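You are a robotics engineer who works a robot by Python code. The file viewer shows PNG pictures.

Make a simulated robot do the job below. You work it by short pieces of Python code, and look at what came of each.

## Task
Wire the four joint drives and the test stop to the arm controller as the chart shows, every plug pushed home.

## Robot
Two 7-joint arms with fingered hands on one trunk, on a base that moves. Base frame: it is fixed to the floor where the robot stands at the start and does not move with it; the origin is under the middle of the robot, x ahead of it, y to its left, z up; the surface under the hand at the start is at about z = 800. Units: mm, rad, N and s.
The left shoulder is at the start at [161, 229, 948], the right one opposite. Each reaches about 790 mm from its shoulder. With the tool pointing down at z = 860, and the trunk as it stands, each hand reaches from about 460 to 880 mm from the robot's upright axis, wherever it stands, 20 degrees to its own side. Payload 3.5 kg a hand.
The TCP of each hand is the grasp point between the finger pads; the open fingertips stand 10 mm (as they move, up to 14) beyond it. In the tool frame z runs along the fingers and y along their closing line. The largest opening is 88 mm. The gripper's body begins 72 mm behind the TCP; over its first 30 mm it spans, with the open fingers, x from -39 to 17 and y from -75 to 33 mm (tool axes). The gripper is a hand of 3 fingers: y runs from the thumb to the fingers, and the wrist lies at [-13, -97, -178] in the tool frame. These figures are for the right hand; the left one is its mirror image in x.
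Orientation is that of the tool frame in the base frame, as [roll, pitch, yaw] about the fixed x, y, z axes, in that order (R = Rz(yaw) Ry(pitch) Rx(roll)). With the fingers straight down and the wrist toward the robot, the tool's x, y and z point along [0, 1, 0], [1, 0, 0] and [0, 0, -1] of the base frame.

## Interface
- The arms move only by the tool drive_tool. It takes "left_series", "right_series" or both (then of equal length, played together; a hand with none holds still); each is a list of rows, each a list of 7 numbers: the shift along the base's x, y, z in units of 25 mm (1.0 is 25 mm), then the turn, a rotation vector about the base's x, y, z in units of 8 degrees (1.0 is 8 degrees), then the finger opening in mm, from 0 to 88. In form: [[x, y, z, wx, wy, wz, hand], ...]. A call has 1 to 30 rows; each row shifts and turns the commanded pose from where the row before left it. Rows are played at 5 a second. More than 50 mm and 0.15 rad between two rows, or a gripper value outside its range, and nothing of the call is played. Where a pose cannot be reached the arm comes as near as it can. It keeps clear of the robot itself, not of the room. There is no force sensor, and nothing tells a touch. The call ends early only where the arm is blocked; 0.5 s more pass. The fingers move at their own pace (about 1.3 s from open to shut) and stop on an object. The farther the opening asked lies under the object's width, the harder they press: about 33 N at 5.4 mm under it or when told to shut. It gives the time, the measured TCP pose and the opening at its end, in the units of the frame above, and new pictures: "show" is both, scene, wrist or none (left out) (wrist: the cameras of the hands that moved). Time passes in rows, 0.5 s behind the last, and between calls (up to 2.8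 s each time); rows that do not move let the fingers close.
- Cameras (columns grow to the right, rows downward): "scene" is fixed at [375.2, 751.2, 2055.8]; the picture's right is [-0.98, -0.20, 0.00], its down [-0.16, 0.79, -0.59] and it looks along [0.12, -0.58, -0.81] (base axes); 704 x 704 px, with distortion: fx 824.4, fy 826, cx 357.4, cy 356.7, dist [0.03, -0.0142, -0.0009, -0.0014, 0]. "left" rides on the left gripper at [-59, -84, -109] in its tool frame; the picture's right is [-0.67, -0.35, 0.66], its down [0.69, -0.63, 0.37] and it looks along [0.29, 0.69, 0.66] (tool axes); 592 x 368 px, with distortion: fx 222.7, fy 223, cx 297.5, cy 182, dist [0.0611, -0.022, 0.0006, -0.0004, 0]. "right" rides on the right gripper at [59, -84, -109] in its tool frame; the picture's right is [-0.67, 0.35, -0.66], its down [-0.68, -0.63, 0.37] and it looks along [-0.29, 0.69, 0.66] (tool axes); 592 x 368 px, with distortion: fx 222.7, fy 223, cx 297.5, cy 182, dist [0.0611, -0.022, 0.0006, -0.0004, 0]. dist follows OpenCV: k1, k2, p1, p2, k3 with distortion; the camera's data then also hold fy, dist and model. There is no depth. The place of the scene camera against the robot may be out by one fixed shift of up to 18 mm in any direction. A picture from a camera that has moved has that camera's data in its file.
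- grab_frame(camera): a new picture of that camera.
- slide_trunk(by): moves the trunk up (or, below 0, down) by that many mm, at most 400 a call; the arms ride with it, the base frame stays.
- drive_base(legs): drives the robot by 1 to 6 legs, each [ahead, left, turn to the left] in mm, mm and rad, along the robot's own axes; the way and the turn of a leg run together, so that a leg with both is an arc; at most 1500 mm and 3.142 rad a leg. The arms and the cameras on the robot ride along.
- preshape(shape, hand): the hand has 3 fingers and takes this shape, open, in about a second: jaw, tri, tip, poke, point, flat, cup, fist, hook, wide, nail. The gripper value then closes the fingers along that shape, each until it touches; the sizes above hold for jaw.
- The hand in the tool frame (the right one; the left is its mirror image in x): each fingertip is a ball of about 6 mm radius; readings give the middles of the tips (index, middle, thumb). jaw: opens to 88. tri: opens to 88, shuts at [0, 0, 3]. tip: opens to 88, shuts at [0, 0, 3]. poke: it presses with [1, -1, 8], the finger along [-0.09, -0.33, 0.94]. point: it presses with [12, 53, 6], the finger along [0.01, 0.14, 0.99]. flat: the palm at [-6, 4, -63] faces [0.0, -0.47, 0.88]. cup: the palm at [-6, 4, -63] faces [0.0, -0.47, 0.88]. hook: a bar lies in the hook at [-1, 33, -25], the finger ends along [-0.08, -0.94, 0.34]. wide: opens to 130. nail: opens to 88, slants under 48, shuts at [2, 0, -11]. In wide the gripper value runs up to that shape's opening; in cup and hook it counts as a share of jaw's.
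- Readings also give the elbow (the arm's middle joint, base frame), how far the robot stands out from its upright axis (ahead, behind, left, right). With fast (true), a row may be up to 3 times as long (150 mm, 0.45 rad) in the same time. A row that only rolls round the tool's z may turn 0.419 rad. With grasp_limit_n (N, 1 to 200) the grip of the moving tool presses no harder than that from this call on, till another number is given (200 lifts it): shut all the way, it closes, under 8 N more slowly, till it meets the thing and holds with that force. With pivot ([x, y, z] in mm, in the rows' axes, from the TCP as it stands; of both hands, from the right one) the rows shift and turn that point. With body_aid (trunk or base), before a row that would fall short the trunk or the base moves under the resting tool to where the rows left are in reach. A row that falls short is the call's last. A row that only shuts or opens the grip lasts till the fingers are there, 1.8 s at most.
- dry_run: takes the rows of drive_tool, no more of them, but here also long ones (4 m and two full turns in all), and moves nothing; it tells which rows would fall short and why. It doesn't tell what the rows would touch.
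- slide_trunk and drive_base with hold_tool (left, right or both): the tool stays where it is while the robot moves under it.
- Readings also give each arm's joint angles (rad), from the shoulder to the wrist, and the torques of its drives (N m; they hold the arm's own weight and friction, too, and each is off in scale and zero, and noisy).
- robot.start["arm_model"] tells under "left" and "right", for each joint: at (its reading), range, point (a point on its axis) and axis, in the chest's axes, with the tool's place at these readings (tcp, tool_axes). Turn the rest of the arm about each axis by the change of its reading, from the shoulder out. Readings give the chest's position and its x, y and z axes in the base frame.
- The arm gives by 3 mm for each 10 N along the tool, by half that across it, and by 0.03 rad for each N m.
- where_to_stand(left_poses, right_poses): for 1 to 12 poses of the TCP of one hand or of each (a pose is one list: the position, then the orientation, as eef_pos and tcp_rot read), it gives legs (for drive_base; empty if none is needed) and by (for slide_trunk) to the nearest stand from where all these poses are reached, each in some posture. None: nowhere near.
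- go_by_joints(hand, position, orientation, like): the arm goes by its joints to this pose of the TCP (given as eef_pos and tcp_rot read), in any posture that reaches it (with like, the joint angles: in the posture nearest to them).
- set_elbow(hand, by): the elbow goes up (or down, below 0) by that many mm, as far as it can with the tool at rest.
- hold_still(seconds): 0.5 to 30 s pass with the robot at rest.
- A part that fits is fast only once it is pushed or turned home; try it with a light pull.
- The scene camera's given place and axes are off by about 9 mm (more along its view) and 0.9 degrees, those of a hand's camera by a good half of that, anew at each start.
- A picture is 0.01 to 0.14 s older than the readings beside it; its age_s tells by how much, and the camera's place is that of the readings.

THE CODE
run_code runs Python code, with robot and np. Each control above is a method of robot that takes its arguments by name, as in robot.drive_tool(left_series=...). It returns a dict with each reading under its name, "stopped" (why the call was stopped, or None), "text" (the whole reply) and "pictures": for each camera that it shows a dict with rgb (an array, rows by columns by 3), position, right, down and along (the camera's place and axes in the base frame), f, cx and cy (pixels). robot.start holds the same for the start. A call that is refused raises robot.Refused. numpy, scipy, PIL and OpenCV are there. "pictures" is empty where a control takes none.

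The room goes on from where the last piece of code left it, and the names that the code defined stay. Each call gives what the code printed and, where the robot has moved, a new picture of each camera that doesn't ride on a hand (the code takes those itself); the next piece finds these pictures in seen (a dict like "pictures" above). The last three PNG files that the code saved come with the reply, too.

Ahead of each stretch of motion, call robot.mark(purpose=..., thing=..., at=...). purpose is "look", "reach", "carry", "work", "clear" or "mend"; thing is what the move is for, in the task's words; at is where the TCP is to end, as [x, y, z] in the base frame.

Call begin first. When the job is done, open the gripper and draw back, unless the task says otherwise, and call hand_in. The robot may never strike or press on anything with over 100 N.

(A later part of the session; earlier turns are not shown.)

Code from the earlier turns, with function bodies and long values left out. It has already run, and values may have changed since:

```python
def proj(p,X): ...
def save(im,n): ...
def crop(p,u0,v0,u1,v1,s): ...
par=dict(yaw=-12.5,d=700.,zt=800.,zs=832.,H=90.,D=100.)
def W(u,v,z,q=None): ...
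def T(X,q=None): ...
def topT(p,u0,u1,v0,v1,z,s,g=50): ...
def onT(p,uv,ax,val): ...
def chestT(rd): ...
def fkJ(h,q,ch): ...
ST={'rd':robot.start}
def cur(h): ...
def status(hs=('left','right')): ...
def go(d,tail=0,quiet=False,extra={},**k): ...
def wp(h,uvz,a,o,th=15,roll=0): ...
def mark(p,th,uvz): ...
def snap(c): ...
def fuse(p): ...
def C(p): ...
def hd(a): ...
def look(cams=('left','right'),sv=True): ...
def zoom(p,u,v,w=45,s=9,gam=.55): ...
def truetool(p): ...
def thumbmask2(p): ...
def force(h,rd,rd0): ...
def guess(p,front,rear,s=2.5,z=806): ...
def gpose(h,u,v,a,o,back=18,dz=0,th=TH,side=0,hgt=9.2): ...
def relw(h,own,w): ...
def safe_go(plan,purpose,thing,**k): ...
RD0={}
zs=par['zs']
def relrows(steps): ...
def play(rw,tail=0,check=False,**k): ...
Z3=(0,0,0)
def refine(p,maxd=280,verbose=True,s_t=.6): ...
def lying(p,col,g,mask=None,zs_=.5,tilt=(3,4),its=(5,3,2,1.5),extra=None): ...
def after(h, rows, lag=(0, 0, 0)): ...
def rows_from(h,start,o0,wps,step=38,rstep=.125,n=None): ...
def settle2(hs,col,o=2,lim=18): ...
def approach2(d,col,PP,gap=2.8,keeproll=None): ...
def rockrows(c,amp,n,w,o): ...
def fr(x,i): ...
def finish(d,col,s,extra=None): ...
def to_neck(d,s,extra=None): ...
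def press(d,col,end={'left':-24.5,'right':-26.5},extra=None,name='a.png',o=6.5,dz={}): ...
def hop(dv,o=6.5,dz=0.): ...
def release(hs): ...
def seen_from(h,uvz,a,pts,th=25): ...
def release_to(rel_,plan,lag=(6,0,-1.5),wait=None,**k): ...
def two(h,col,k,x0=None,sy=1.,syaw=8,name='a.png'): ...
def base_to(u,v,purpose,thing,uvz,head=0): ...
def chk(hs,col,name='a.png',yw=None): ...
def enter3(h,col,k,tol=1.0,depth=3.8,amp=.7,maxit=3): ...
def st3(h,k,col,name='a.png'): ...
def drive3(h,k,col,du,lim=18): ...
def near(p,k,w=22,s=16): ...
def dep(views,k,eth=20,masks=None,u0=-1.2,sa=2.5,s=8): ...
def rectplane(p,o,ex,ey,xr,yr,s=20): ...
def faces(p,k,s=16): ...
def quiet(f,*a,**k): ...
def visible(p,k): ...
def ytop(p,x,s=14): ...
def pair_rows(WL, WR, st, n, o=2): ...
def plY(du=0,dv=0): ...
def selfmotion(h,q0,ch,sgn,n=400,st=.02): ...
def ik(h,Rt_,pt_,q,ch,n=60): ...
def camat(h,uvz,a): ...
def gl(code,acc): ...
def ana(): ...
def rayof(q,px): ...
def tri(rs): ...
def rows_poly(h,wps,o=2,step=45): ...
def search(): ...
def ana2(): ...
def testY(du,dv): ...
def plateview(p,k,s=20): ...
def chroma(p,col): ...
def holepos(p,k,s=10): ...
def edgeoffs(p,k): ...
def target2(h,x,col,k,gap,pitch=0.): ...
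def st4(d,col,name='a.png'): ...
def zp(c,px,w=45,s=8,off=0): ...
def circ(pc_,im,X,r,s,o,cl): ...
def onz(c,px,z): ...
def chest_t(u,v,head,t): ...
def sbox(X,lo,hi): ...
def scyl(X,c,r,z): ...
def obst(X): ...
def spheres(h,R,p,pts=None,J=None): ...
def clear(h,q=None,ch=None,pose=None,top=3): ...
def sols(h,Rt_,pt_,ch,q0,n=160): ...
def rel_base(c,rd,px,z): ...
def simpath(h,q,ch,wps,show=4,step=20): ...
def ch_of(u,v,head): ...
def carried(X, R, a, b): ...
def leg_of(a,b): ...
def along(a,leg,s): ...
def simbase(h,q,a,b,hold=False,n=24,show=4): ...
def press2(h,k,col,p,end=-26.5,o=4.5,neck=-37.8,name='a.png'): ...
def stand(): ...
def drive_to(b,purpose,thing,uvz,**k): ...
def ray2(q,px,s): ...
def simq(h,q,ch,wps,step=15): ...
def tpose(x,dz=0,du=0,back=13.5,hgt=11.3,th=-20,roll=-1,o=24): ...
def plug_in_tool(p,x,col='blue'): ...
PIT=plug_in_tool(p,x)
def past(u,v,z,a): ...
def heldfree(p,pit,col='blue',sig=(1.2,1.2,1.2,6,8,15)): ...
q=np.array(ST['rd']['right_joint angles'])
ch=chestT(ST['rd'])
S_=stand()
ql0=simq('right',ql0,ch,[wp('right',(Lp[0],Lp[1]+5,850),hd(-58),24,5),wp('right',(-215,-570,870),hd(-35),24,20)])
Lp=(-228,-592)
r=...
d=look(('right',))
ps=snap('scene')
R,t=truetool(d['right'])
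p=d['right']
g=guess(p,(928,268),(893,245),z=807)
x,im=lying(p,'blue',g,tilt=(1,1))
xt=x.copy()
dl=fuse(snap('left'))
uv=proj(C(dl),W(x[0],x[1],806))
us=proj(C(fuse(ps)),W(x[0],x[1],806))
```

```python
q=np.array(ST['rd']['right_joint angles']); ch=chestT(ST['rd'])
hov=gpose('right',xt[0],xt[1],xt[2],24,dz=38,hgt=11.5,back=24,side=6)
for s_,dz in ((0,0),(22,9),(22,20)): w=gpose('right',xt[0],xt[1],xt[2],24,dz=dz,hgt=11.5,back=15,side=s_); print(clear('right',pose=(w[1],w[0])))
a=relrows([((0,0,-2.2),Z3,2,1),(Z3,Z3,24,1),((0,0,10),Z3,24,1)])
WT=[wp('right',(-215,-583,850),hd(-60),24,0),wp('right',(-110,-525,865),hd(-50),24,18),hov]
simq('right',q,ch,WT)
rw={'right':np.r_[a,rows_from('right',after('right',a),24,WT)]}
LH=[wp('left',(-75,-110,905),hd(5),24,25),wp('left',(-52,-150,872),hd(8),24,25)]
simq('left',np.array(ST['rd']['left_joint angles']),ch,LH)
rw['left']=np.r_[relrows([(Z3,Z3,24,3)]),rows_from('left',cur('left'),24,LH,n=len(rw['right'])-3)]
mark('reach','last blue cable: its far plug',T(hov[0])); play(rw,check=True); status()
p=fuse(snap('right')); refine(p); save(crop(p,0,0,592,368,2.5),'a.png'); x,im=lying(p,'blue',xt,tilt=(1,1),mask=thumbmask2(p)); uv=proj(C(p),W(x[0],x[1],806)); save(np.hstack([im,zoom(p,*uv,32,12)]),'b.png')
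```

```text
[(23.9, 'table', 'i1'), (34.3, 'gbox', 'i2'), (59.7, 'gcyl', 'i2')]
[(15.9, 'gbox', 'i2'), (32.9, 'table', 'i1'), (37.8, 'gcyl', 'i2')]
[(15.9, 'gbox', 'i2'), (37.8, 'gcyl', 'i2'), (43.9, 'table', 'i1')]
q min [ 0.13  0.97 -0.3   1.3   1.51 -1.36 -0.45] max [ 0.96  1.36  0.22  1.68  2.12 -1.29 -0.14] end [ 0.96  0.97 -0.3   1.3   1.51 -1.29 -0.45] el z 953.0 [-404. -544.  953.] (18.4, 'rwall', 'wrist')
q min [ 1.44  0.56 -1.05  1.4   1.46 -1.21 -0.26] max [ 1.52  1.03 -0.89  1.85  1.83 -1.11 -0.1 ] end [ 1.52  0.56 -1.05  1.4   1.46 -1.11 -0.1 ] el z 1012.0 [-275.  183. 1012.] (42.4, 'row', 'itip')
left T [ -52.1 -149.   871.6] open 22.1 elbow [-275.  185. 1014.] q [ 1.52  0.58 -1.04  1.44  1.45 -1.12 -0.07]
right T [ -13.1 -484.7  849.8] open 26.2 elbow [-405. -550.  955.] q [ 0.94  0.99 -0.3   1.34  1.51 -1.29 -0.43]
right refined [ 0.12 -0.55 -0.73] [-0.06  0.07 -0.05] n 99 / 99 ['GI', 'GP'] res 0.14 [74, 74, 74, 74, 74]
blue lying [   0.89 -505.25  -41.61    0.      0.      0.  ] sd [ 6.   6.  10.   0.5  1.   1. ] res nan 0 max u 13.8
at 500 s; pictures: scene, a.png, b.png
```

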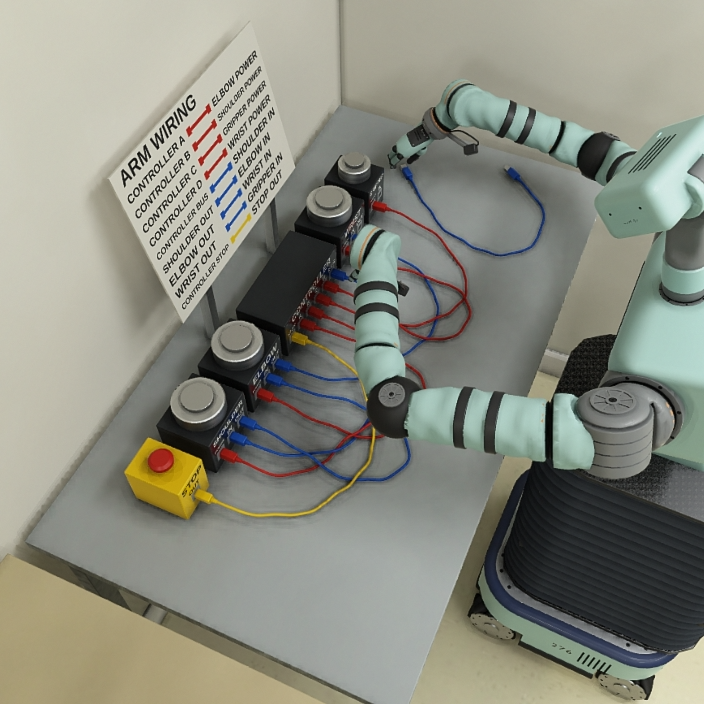

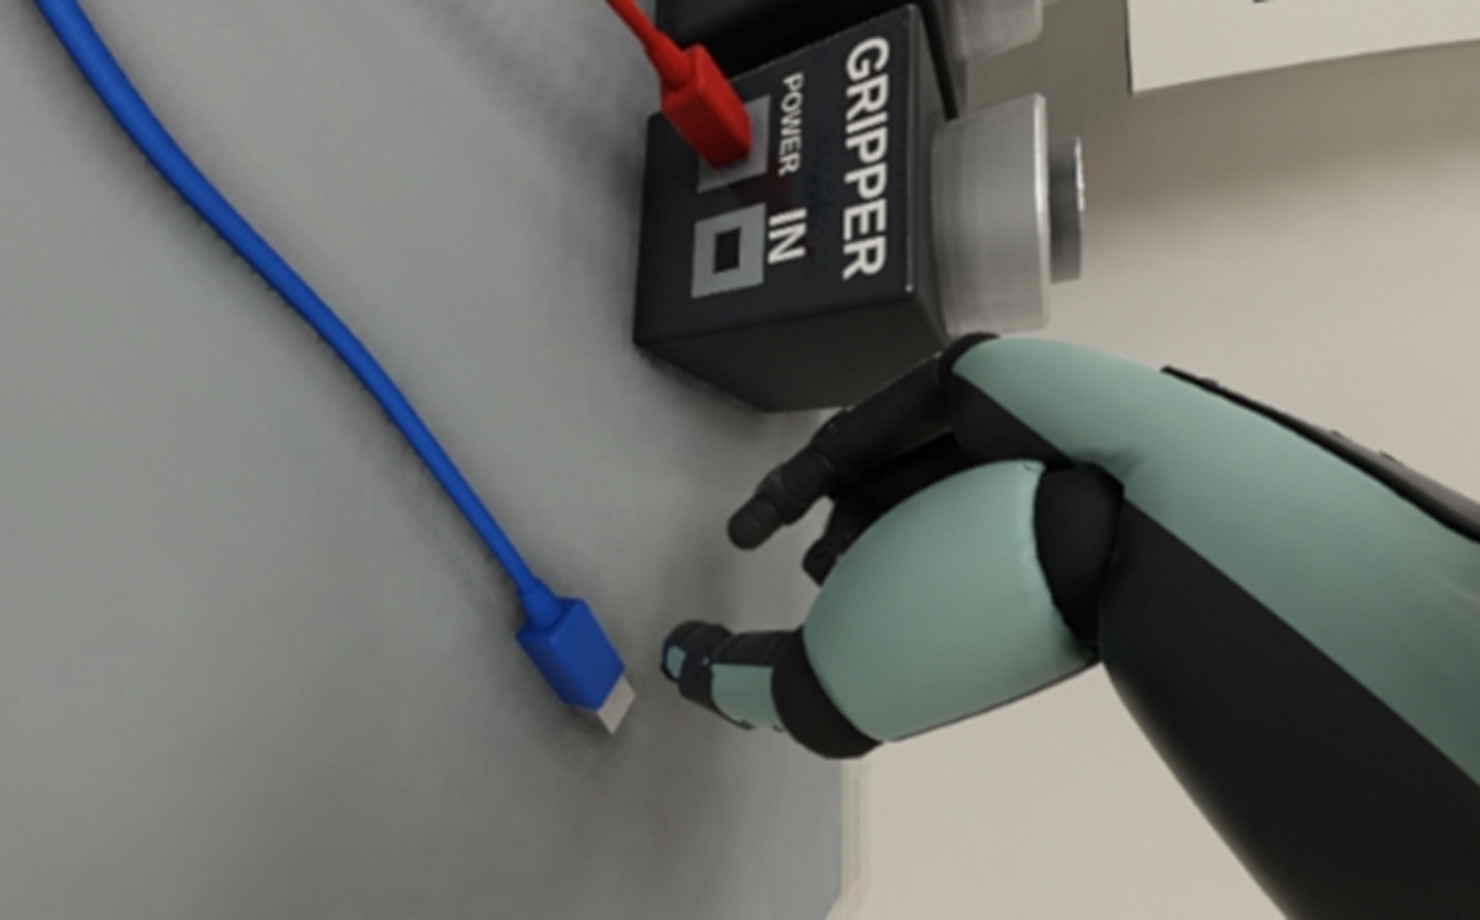

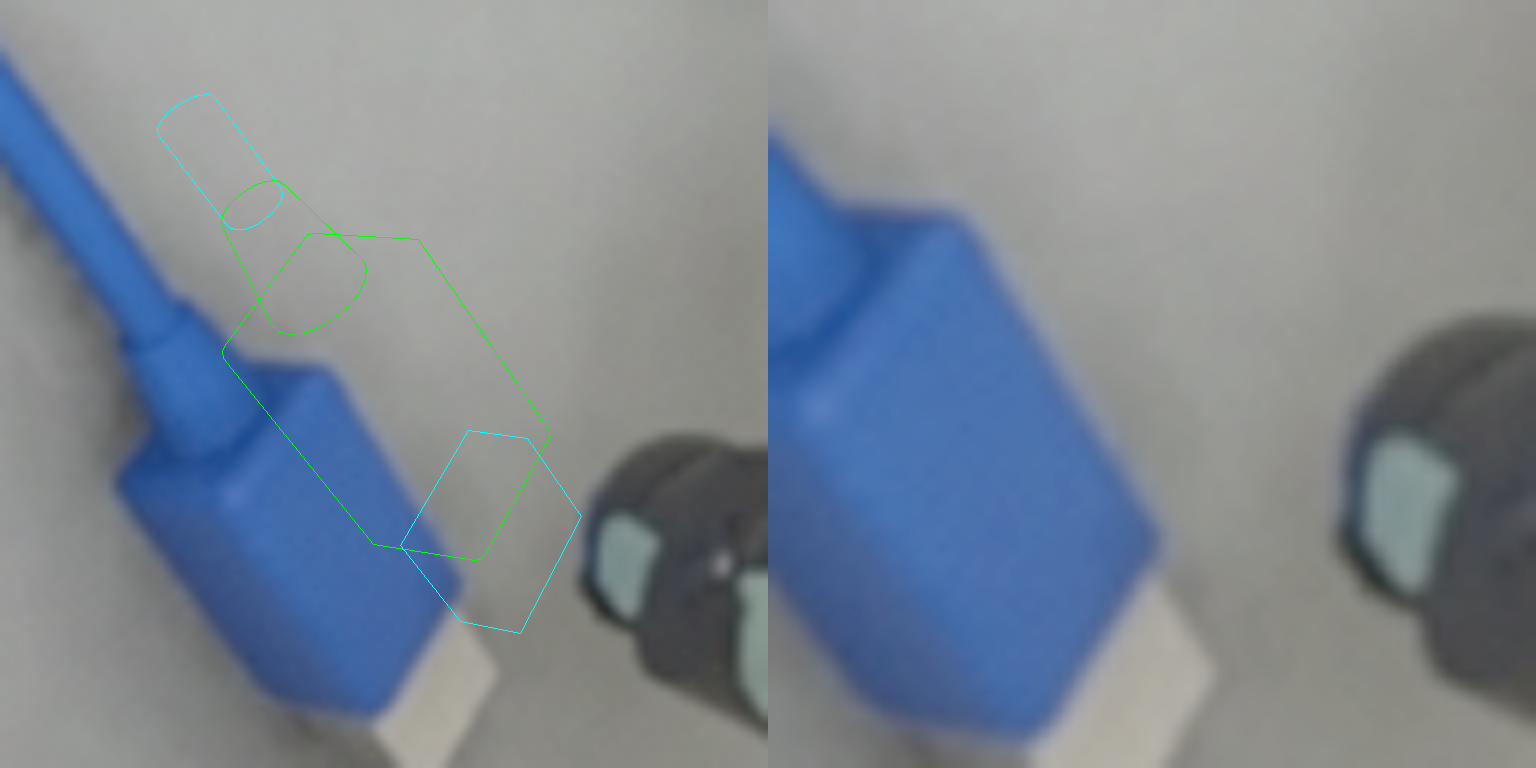

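```python
g=guess(p,(595,690),(552,622),z=808); print(g)
x,im=lying(p,'blue',g,tilt=(1,1)); x2,im2=lying(p,'blue',g,tilt=(15,8),zs_=.5); save(np.hstack([im,im2]),'a.png')
ps2=fuse(snap('scene')); us=proj(C(ps2),W(x[0],x[1],806)); ul=proj(C(ps2),W(-221,-604,806))
save(np.hstack([zoom(ps,*us,20,12),zoom(ps2,*us,20,12),zoom(ps2,*ul,20,12)]),'b.png')
print(onT(C(ps2),us,2,806), guess(ps2,us+np.array([0,0]),us+[1,1],s=1))
dl=fuse(snap('left')); refine(dl); save(crop(dl,0,0,592,368,2.5),'c.png')
```

```text
(np.float64(-10.955238985397273), np.float64(-516.9434292575664), np.float64(-47.753538892578085))
blue lying [  -9.56 -516.2   -46.45   -0.05    0.25   -0.04] sd [0.36 0.18 0.48 0.38 0.79 0.81] res 0.11 79 max u 3.1
blue lying [  -9.66 -516.19  -46.45    0.04    0.69   -0.02] sd [0.46 0.27 0.76 0.44 1.28 1.37] res 0.11 79 max u 3.0
[  -9.63 -516.29  806.  ] (np.float64(-9.630019401586765), np.float64(-516.2926475155633), np.float64(-33.26607155329901))
left refined [ 0.45 -0.87  0.29] [-0.04 -0.03 -0.09] n 104 / 112 ['BUS', 'C', 'D', 'WI', 'WP'] res 0.13 [82, 83, 82, 83, 82]
at 500 s; pictures: a.png, b.png, c.png
```

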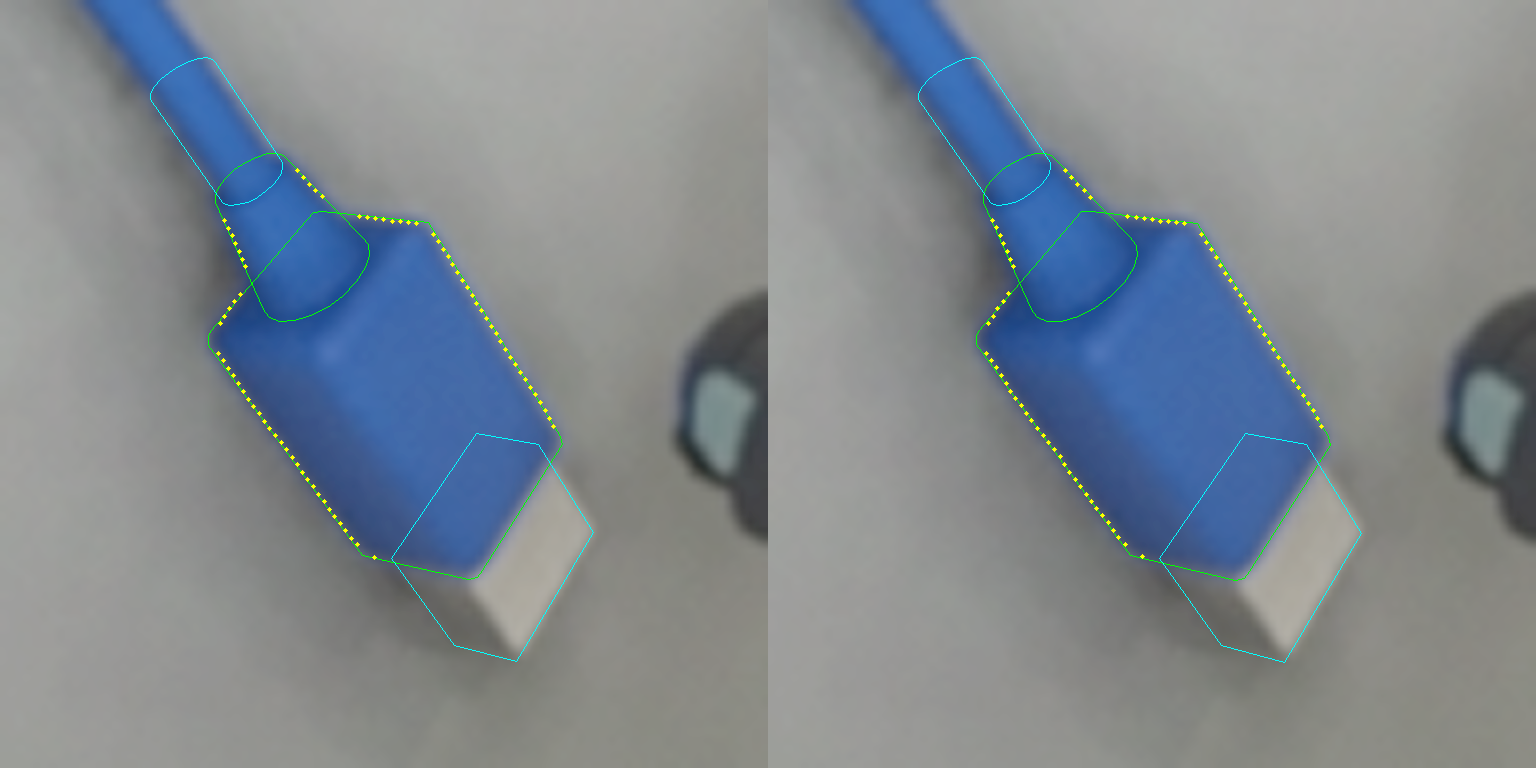

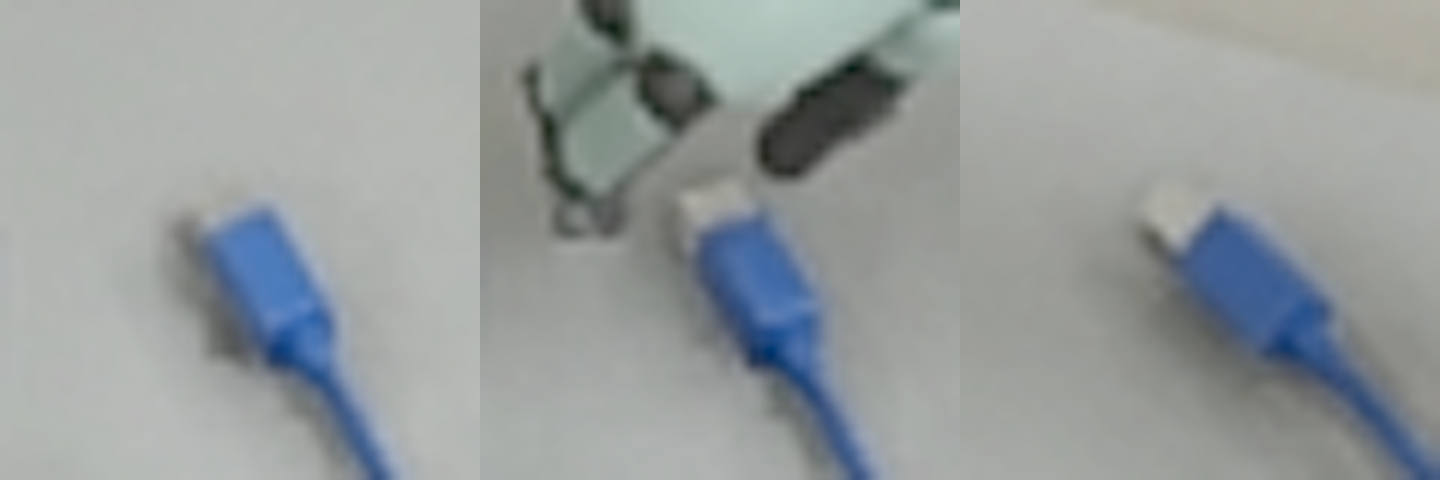

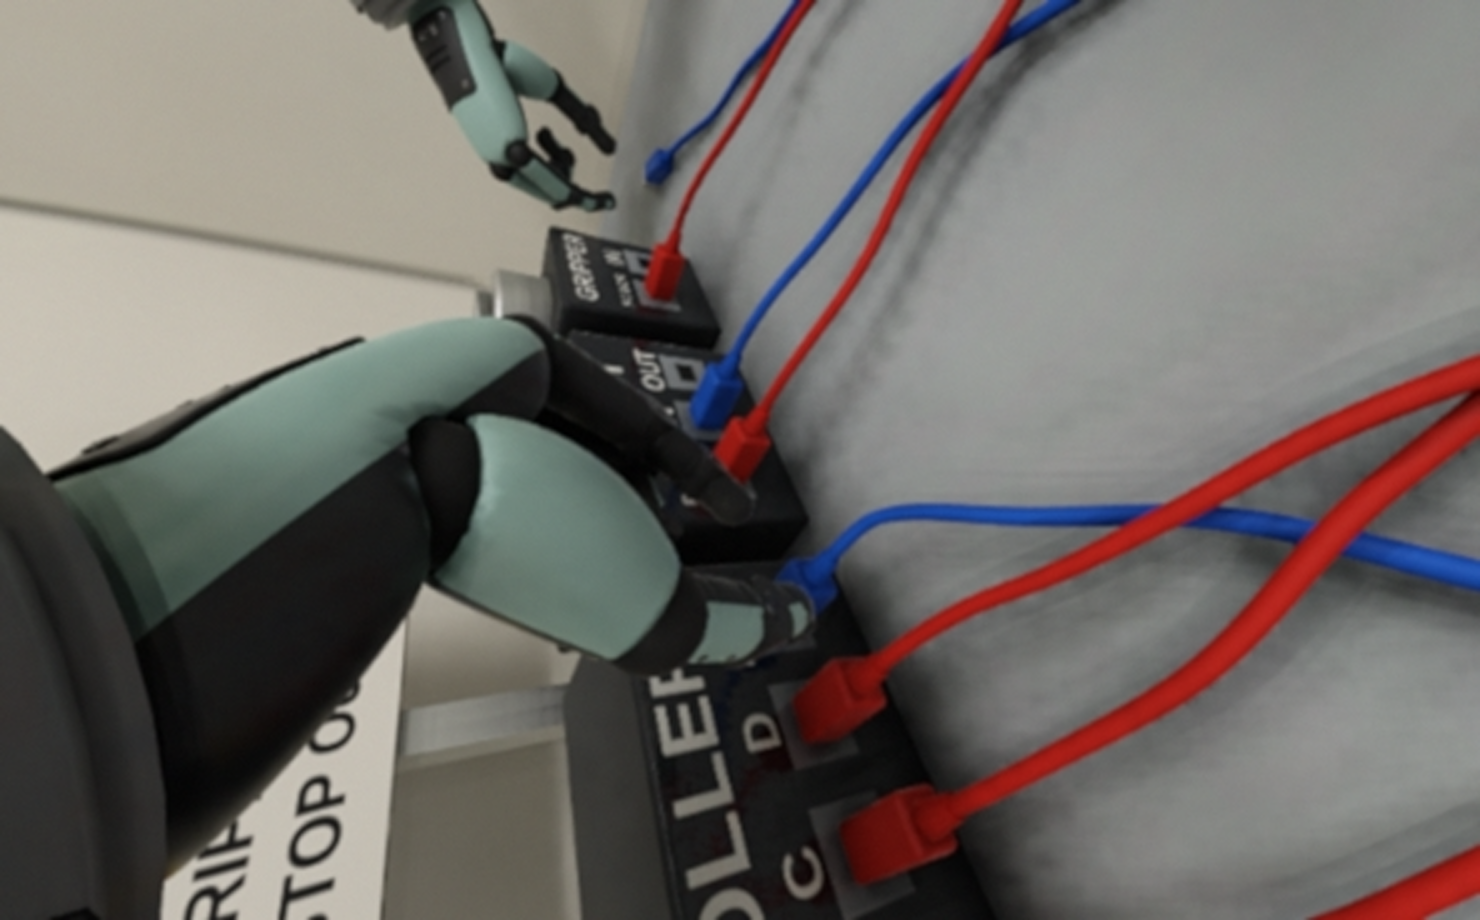

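```python
mark('reach','last blue cable: its far plug',T(gpose('right',*x[:3],24,hgt=11.5,back=18.5)[0]))
r=go({'right':[relw('right',p,gpose('right',*x[:3],24,dz=dz,hgt=11.5,back=18.5)) for dz in (18,0)]},step=7)
r=settle2(['right'],'blue',lim=7)
if r: PP=chk(['right'],'blue',name='b.png',yw=0)
```

```text
right T [ -20.2 -501.5  809.5] open 26.2 elbow [-422. -552.  938.] q [ 0.85  0.97 -0.3   1.35  1.41 -1.18 -0.41]
  err right [ 1.9  0.4 -2.8] [-0.1 -0.2  0.2]
right held [17.16 -1.52 -2.93 -0.5   0.85  0.06  0.    0.    0.   -0.16 -0.25] sd [0.63 0.44 0.41 1.28 0.71 0.79] res 0.12 [68] | tip [  -2.57 -524.57  806.75] rpy [ -0.4   0.7 -46.1]
   off [-1.3 -1.5  2. ] rpy in hand [-0.5  0.8  0.1] tcp z 809.8
right 10.2 [[1.1, 10.2, 2.8], [-7.4, -2.8, -43.7], [0.1, -11.1, 1.3]]
right 10.2 [[1.1, 10.2, 2.8], [-7.4, -2.8, -43.7], [0.1, -11.1, 1.3]]
right held [18.2  -0.04 -5.42 -0.62  1.52  2.32 -0.13] sd [0.7  0.97 0.91 1.58 2.27 2.31 0.09] res 0.13 46 | tip [  -2.32 -524.66  806.17] rpy [ -0.6   1.3 -43.8]
at 504 s; pictures: scene, a.png, b.png
```

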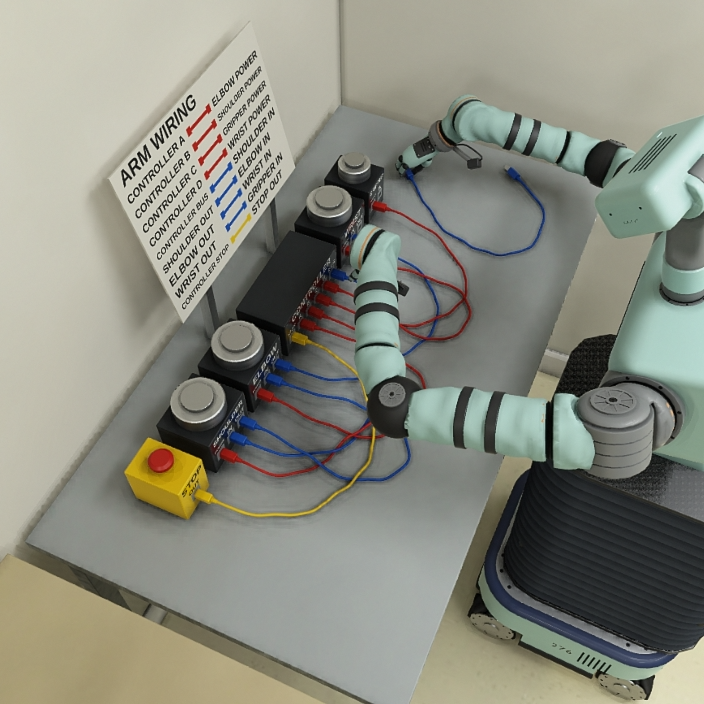

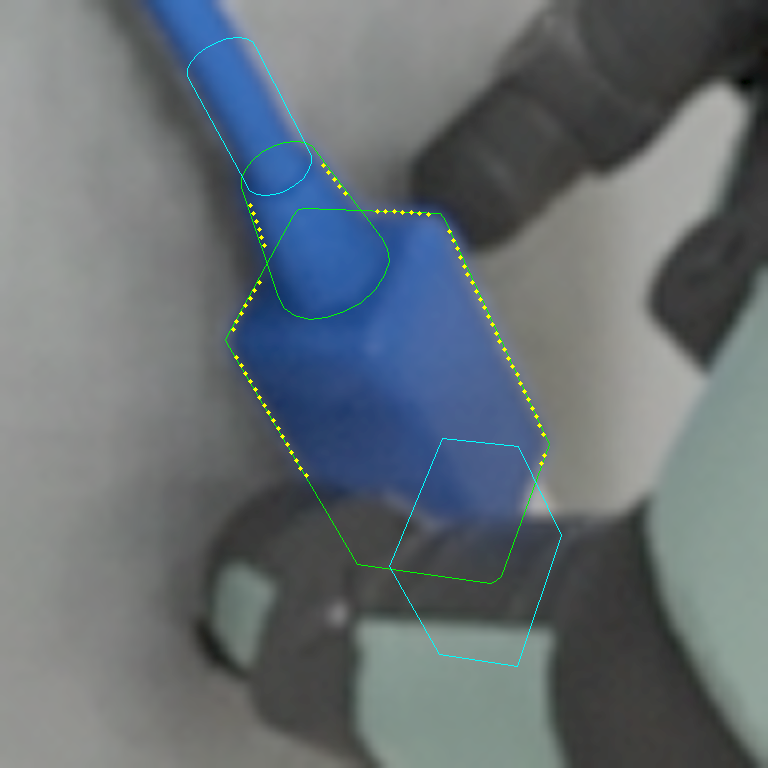

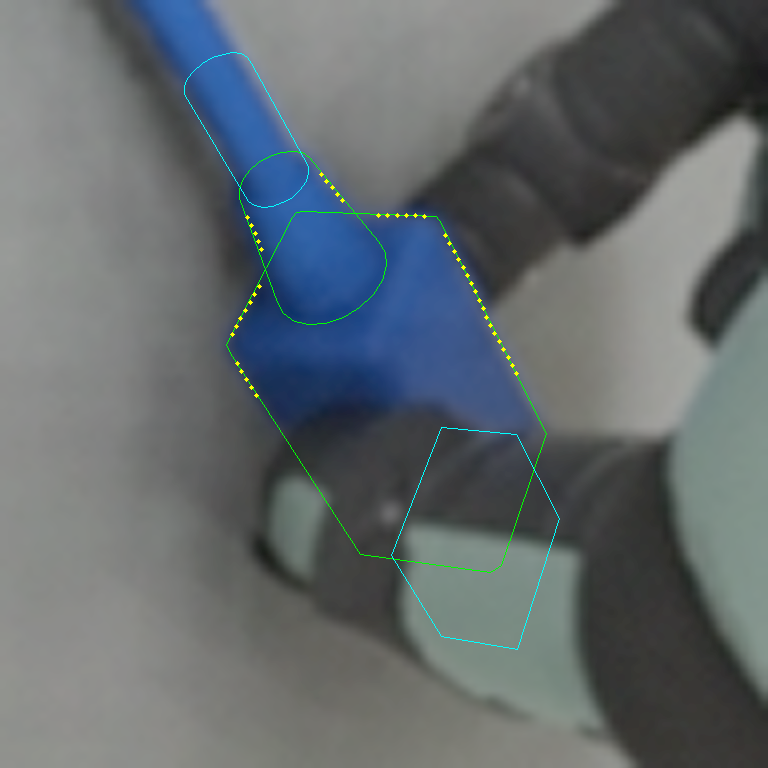

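```python
vW=par['v_WO']
WC=[wp('right',(-28,-497,838),hd(-44),2,25),wp('right',(-62,-440,897),hd(-24),2,25),wp('right',(-60,-322,890),hd(-3),2,25),wp('right',(-45,vW,zs+4.5),hd(0),2,25)]
simq('right',np.array(ST['rd']['right_joint angles']),chestT(ST['rd']),WC)
r=safe_go({'right':WC},'carry','blue plug to wrist OUT',step=26,extra={'grasp_limit_n':9})
e,ang,PP=two('right','blue','WO')
save(crop(PP['left'],0,0,592,368,2.5),'b.png'); save(crop(PP['right'],0,0,592,368,2.5),'c.png')
```

```text
q min [ 0.87  0.76 -0.42  1.37  1.46 -1.54 -0.82] max [ 1.06  1.09 -0.25  1.55  1.91 -1.23 -0.4 ] end [ 1.05  0.76 -0.42  1.41  1.82 -1.48 -0.82] el z 932.0 [-366. -491.  932.] (31.1, 'table', 'itip')
right T [ -47.  -289.1  841.7] open 8.6 elbow [-369. -495.  931.] q [ 1.04  0.78 -0.41  1.44  1.82 -1.48 -0.79]
  err right [-2.   0.2  1.9] [ 0.5  0.1 -0.6]
right held3 [19.23 -0.01 -5.61 -1.42  0.23  0.2  -0.03 -0.18 -0.6  -0.11 -0.18] sd [0.41 0.5  0.44 1.69 0.74 0.82] res 0.24 [46, 20] | y -0.08 tip [ -16.58 -290.84  835.61] rpy [-1.   0.6 -0.4]
    right WO tip [-16.58  -1.51   0.32] rpy [-1.   0.6 -0.4] tcp [ -47.8 -290.6  841.4]
at 507 s; pictures: scene, a.png, b.png, c.png
```

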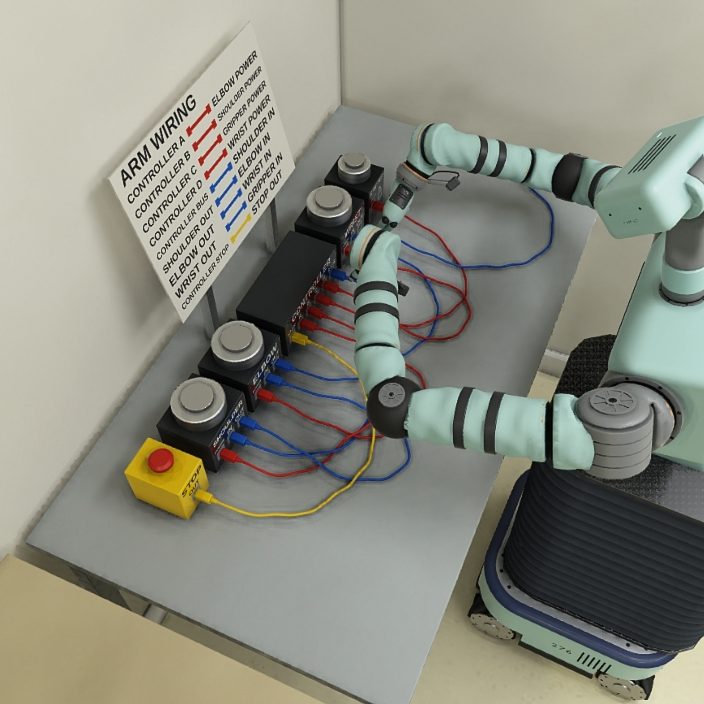

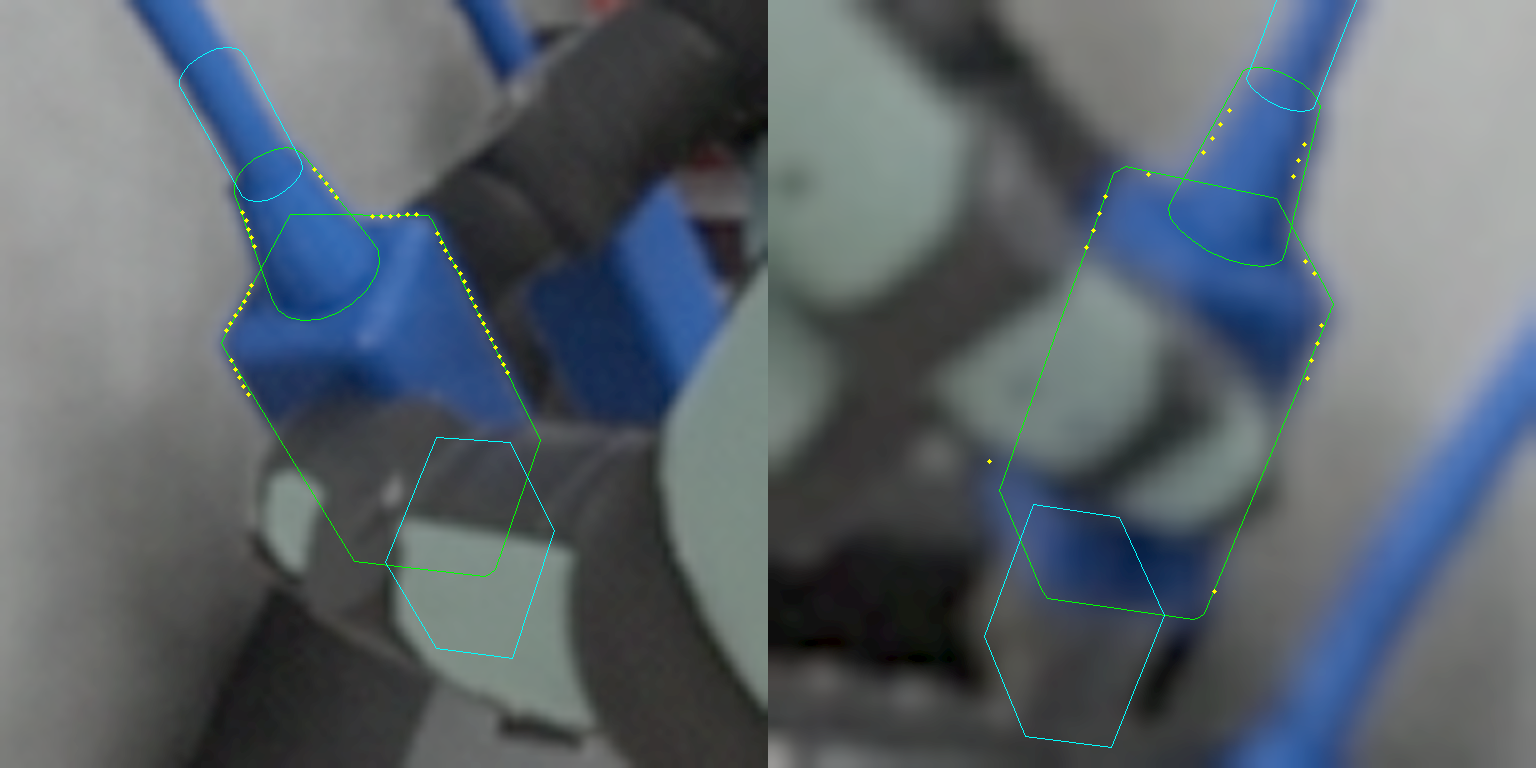

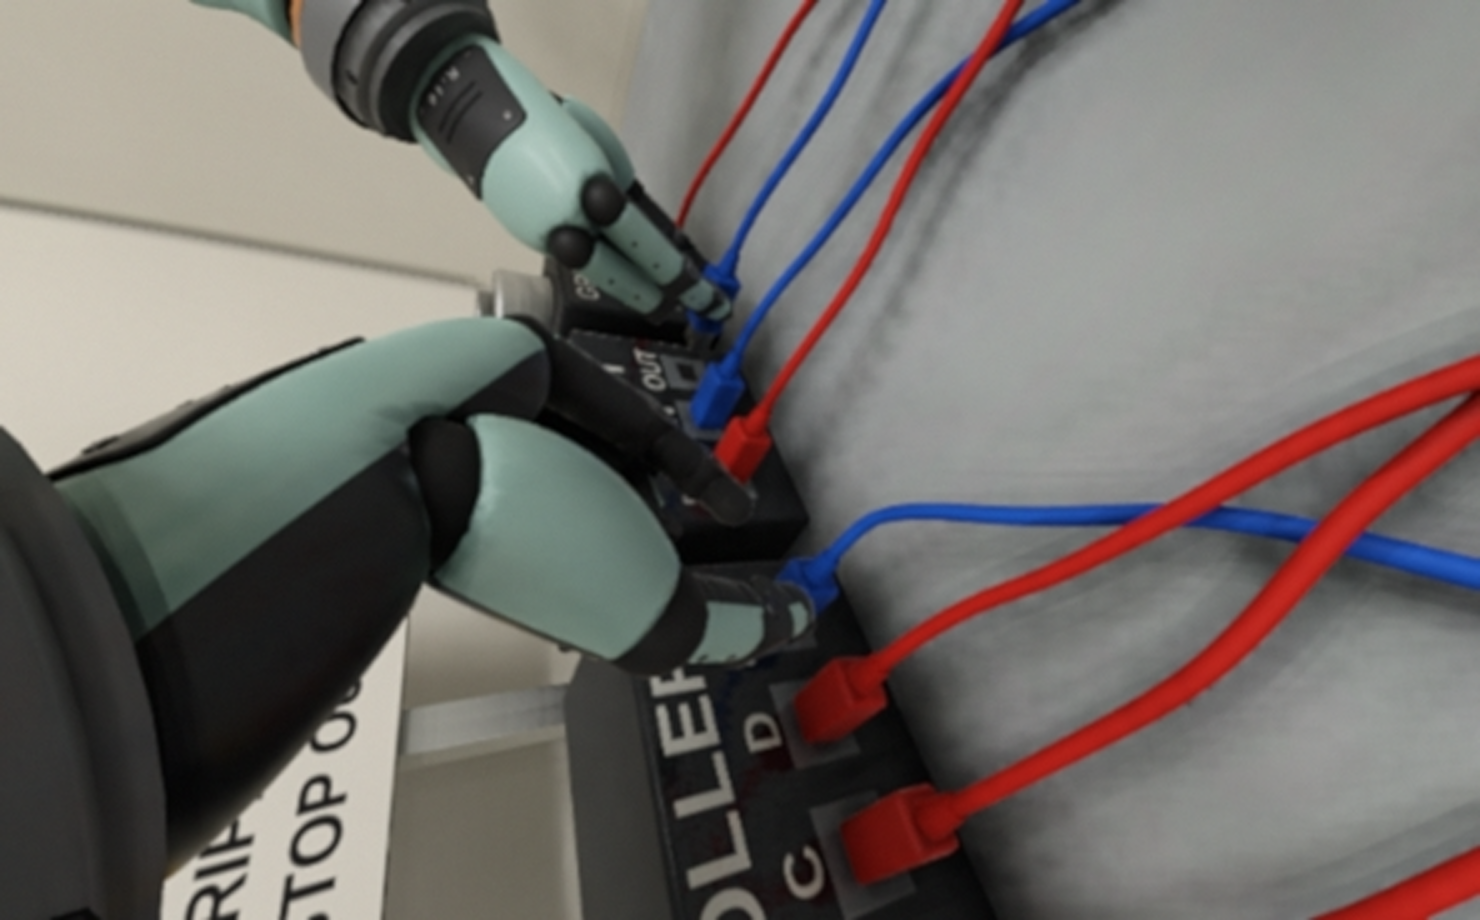

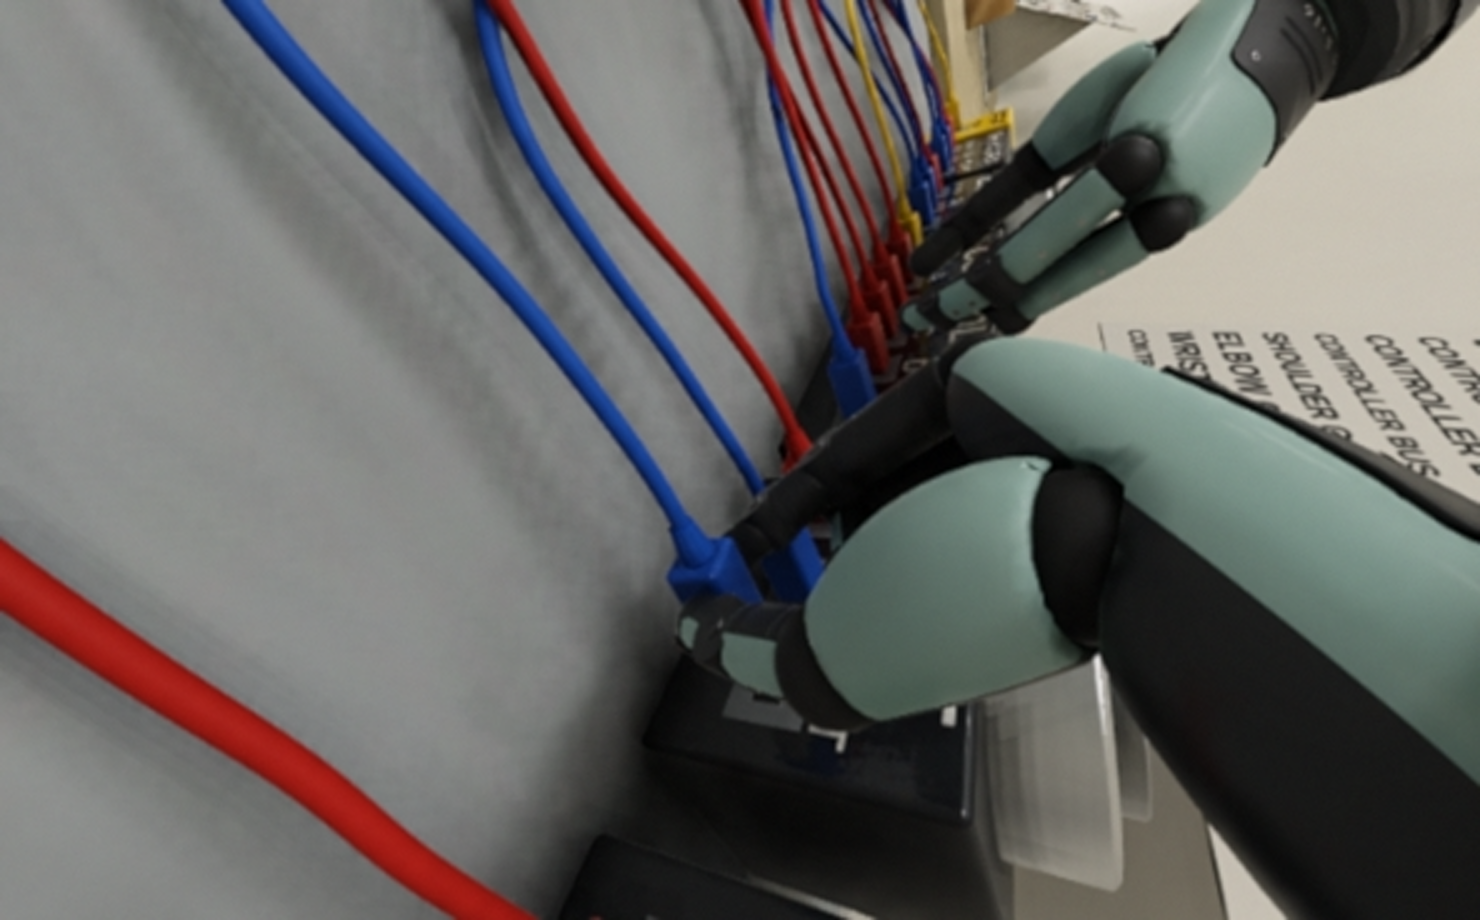

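```python
mark('work','blue plug into wrist OUT',(-22,vW,840))
approach2({'right':'WO'},'blue',PP,gap=3.7)
out=enter3('right','blue','WO')
```

```text
right held3 [18.54 -0.15 -5.51 -1.79  1.05  0.98 -0.05 -0.2  -0.07 -0.03 -0.04] sd [0.41 0.56 0.5  1.61 0.93 1.01] res 0.15 [45, 19] | y -0.46 tip [  -1.2  -288.4   834.35] rpy [-0.8  0.7  1.1]
    right WO tip [-1.2   0.92 -0.95] rpy [-0.8  0.7  1.1] tcp [ -31.8 -288.6  839.9]
      own [-1.03  0.68 -0.6 ] [-0.4 -0.1  0.4]
right held3 [18.7  -0.32 -5.44 -2.55  0.68  0.39 -0.03 -0.16 -0.1  -0.1   0.07] sd [0.41 0.58 0.52 1.62 0.97 1.06] res 0.16 [47, 18] | y -0.45 tip [  -2.96 -290.48  835.87] rpy [-0.9  0.1  0.4]
    right WO tip [-2.96 -1.15  0.57] rpy [-0.9  0.1  0.4] tcp [ -33.7 -290.4  841.2]
      own [-2.96 -1.2   0.71] [-0.5 -0.1  0.3]
right held3 [18.89 -0.13 -5.56 -2.65  0.39  0.24 -0.07 -0.17 -0.19 -0.03 -0.14] sd [0.41 0.58 0.52 1.63 0.96 1.05] res 0.13 [45, 18] | y -0.21 tip [  -2.52 -289.02  835.01] rpy [ 0.2 -0.   0.3]
    right WO tip [-2.52  0.31 -0.28] rpy [ 0.2 -0.   0.3] tcp [ -33.4 -289.3  840.4]
      own [-2.64  0.22 -0.16] [ 0.6 -0.1  0.3]
right held3 [18.3  -0.09 -5.7  -3.25  0.76  0.15  0.01 -0.17 -0.31 -0.14  0.01] sd [0.4  0.56 0.49 1.61 0.9  1.  ] res 0.17 [48, 20] | y -0.14 tip [   0.88 -288.65  835.21] rpy [-0.5  0.4  0.3]
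    right WO tip [ 0.88  0.68 -0.08] rpy [-0.5  0.4  0.3] tcp [ -29.5 -288.9  840.9]
   F [ 4.1  0.6 -1.1]
at 511 s; pictures: scene, a.png
```

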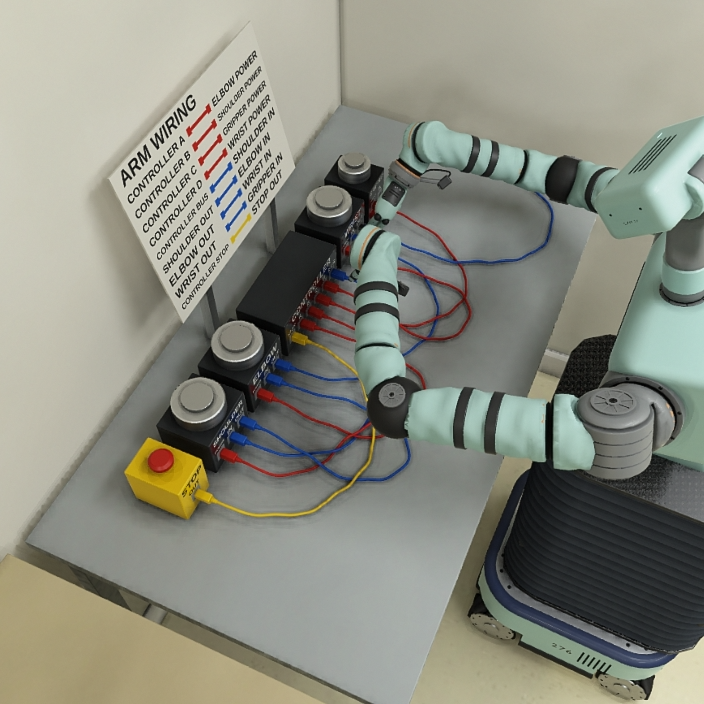

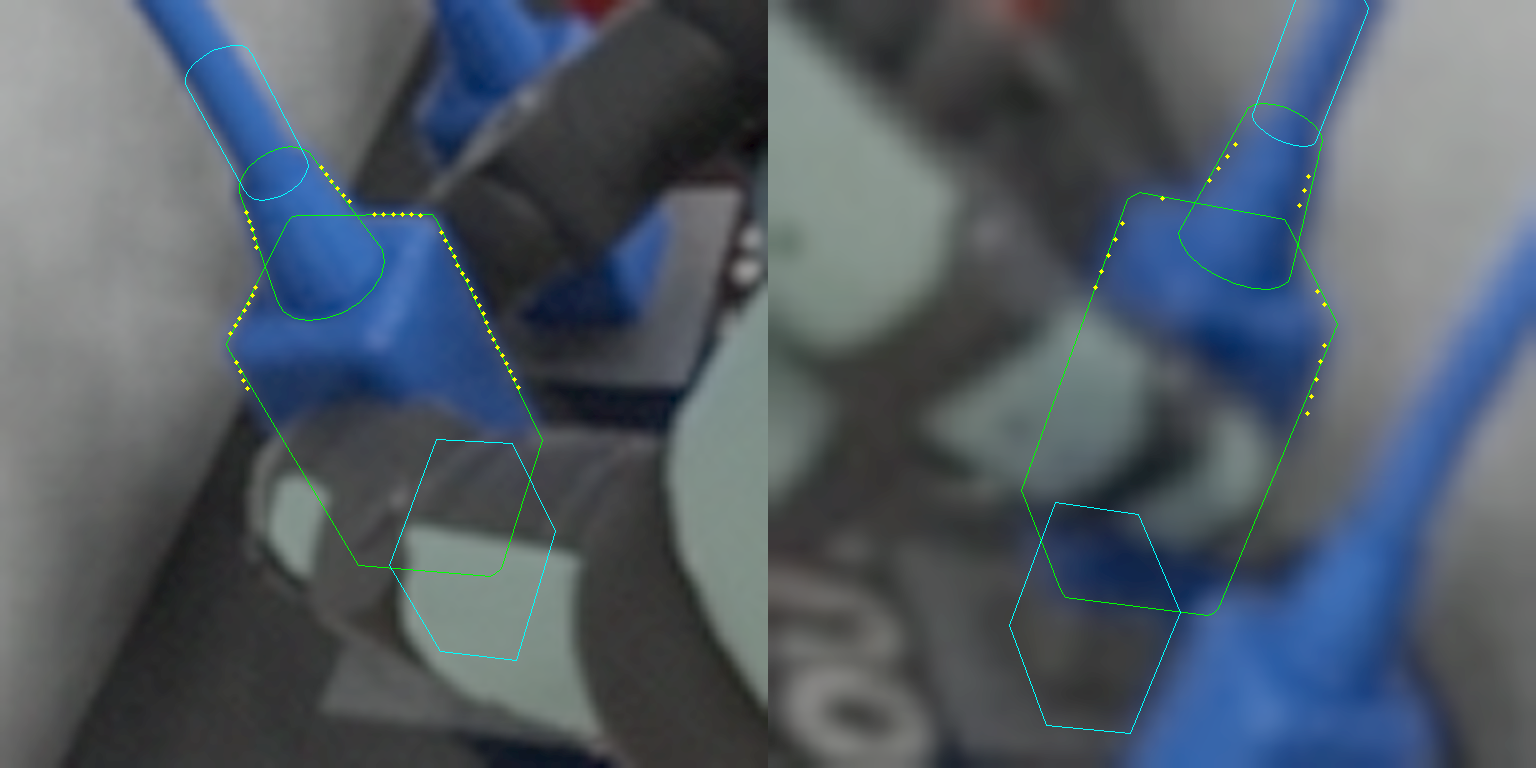

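```python
play({'right':rockrows((3,-.3,-.1),.5,4,Z3,2)})
e,ang,PP=two('right','blue','WO',sy=.8,syaw=5); print(force('right',ST['rd'],RD0['right']))
```

```text
right held3 [17.81 -0.44 -5.53 -3.    0.47 -0.44  0.07 -0.07 -0.4  -0.2   0.05] sd [0.4  0.55 0.49 1.62 0.92 1.02] res 0.2 [50, 19] | y -0.31 tip [   4.12 -288.96  835.2 ] rpy [-0.3  0.1 -0.2]
    right WO tip [ 4.12  0.36 -0.09] rpy [-0.3  0.1 -0.2] tcp [ -25.7 -288.8  840.6]
[ 4.8 -0.1 -0.5]
at 512 s; pictures: scene, a.png
```

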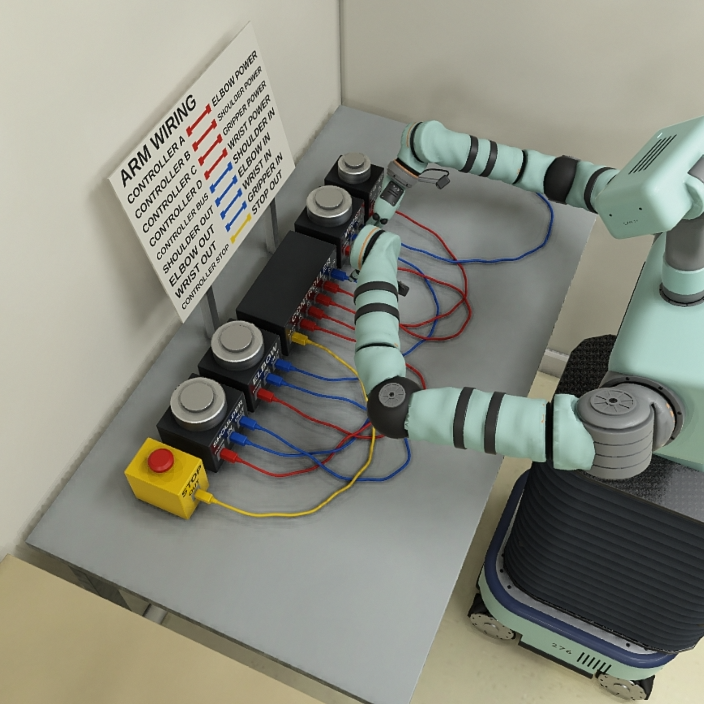

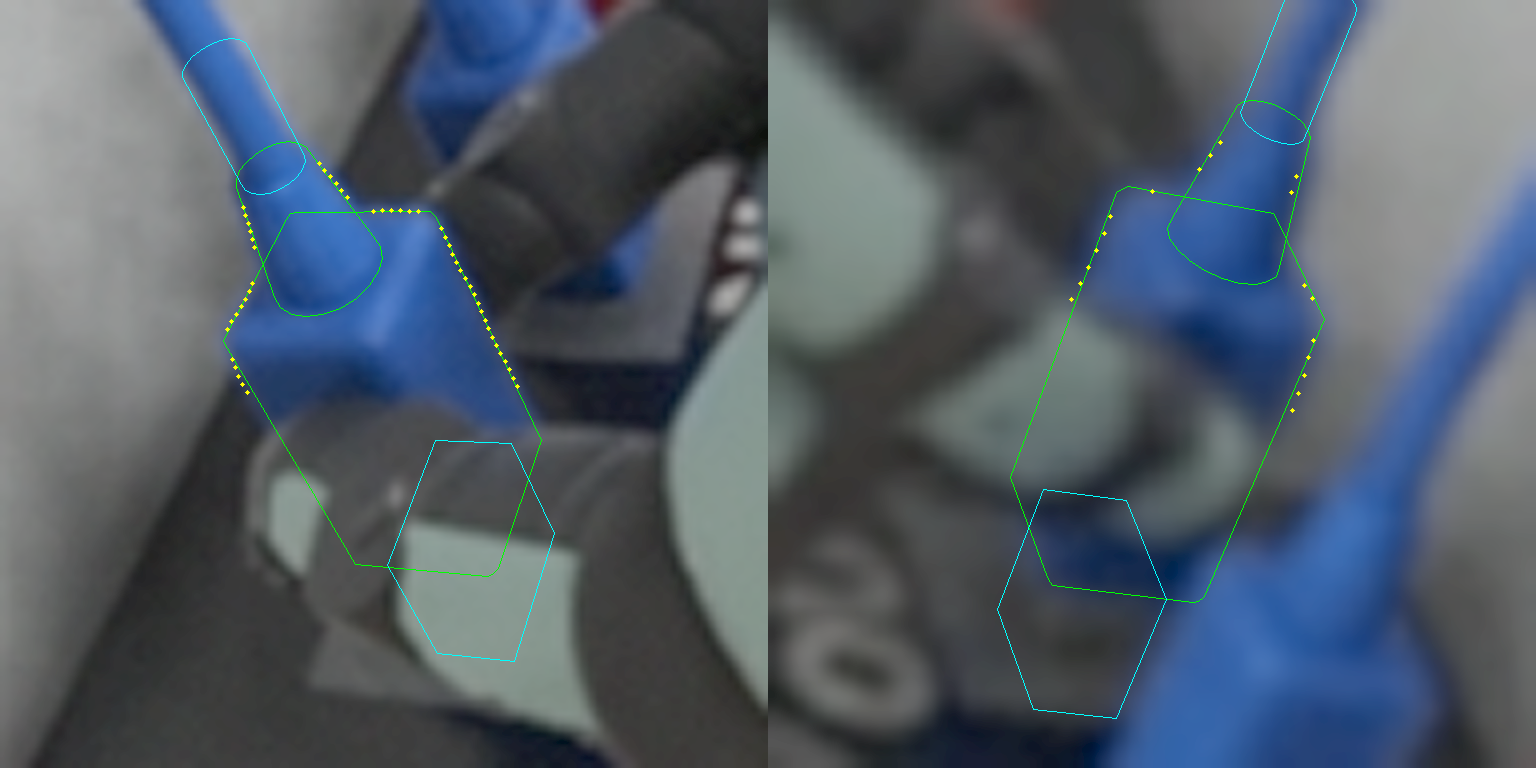

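```python
s=drive3('right','WO','blue',8,lim=17)
```

```text
WO in hole: face u -2.76 +-0.16 vz [0.13 0.17] rpy [-0.   0.3 -2.5] bias [ 0.13 -0.03] res 0.17 [48, 19] [np.float64(-2.8), np.float64(-2.8), np.float64(-2.8)]
     right F [12.3 -0.3 -1.3] tcp [ -18.6 -288.   840.9] in hand [15.8 -1.8 -5.4 -3.   0.4 -4.1] tips [1.0, 8.5, 3.3] [3.0, -11.2, 1.8]
at 514 s; pictures: scene, a.png
```

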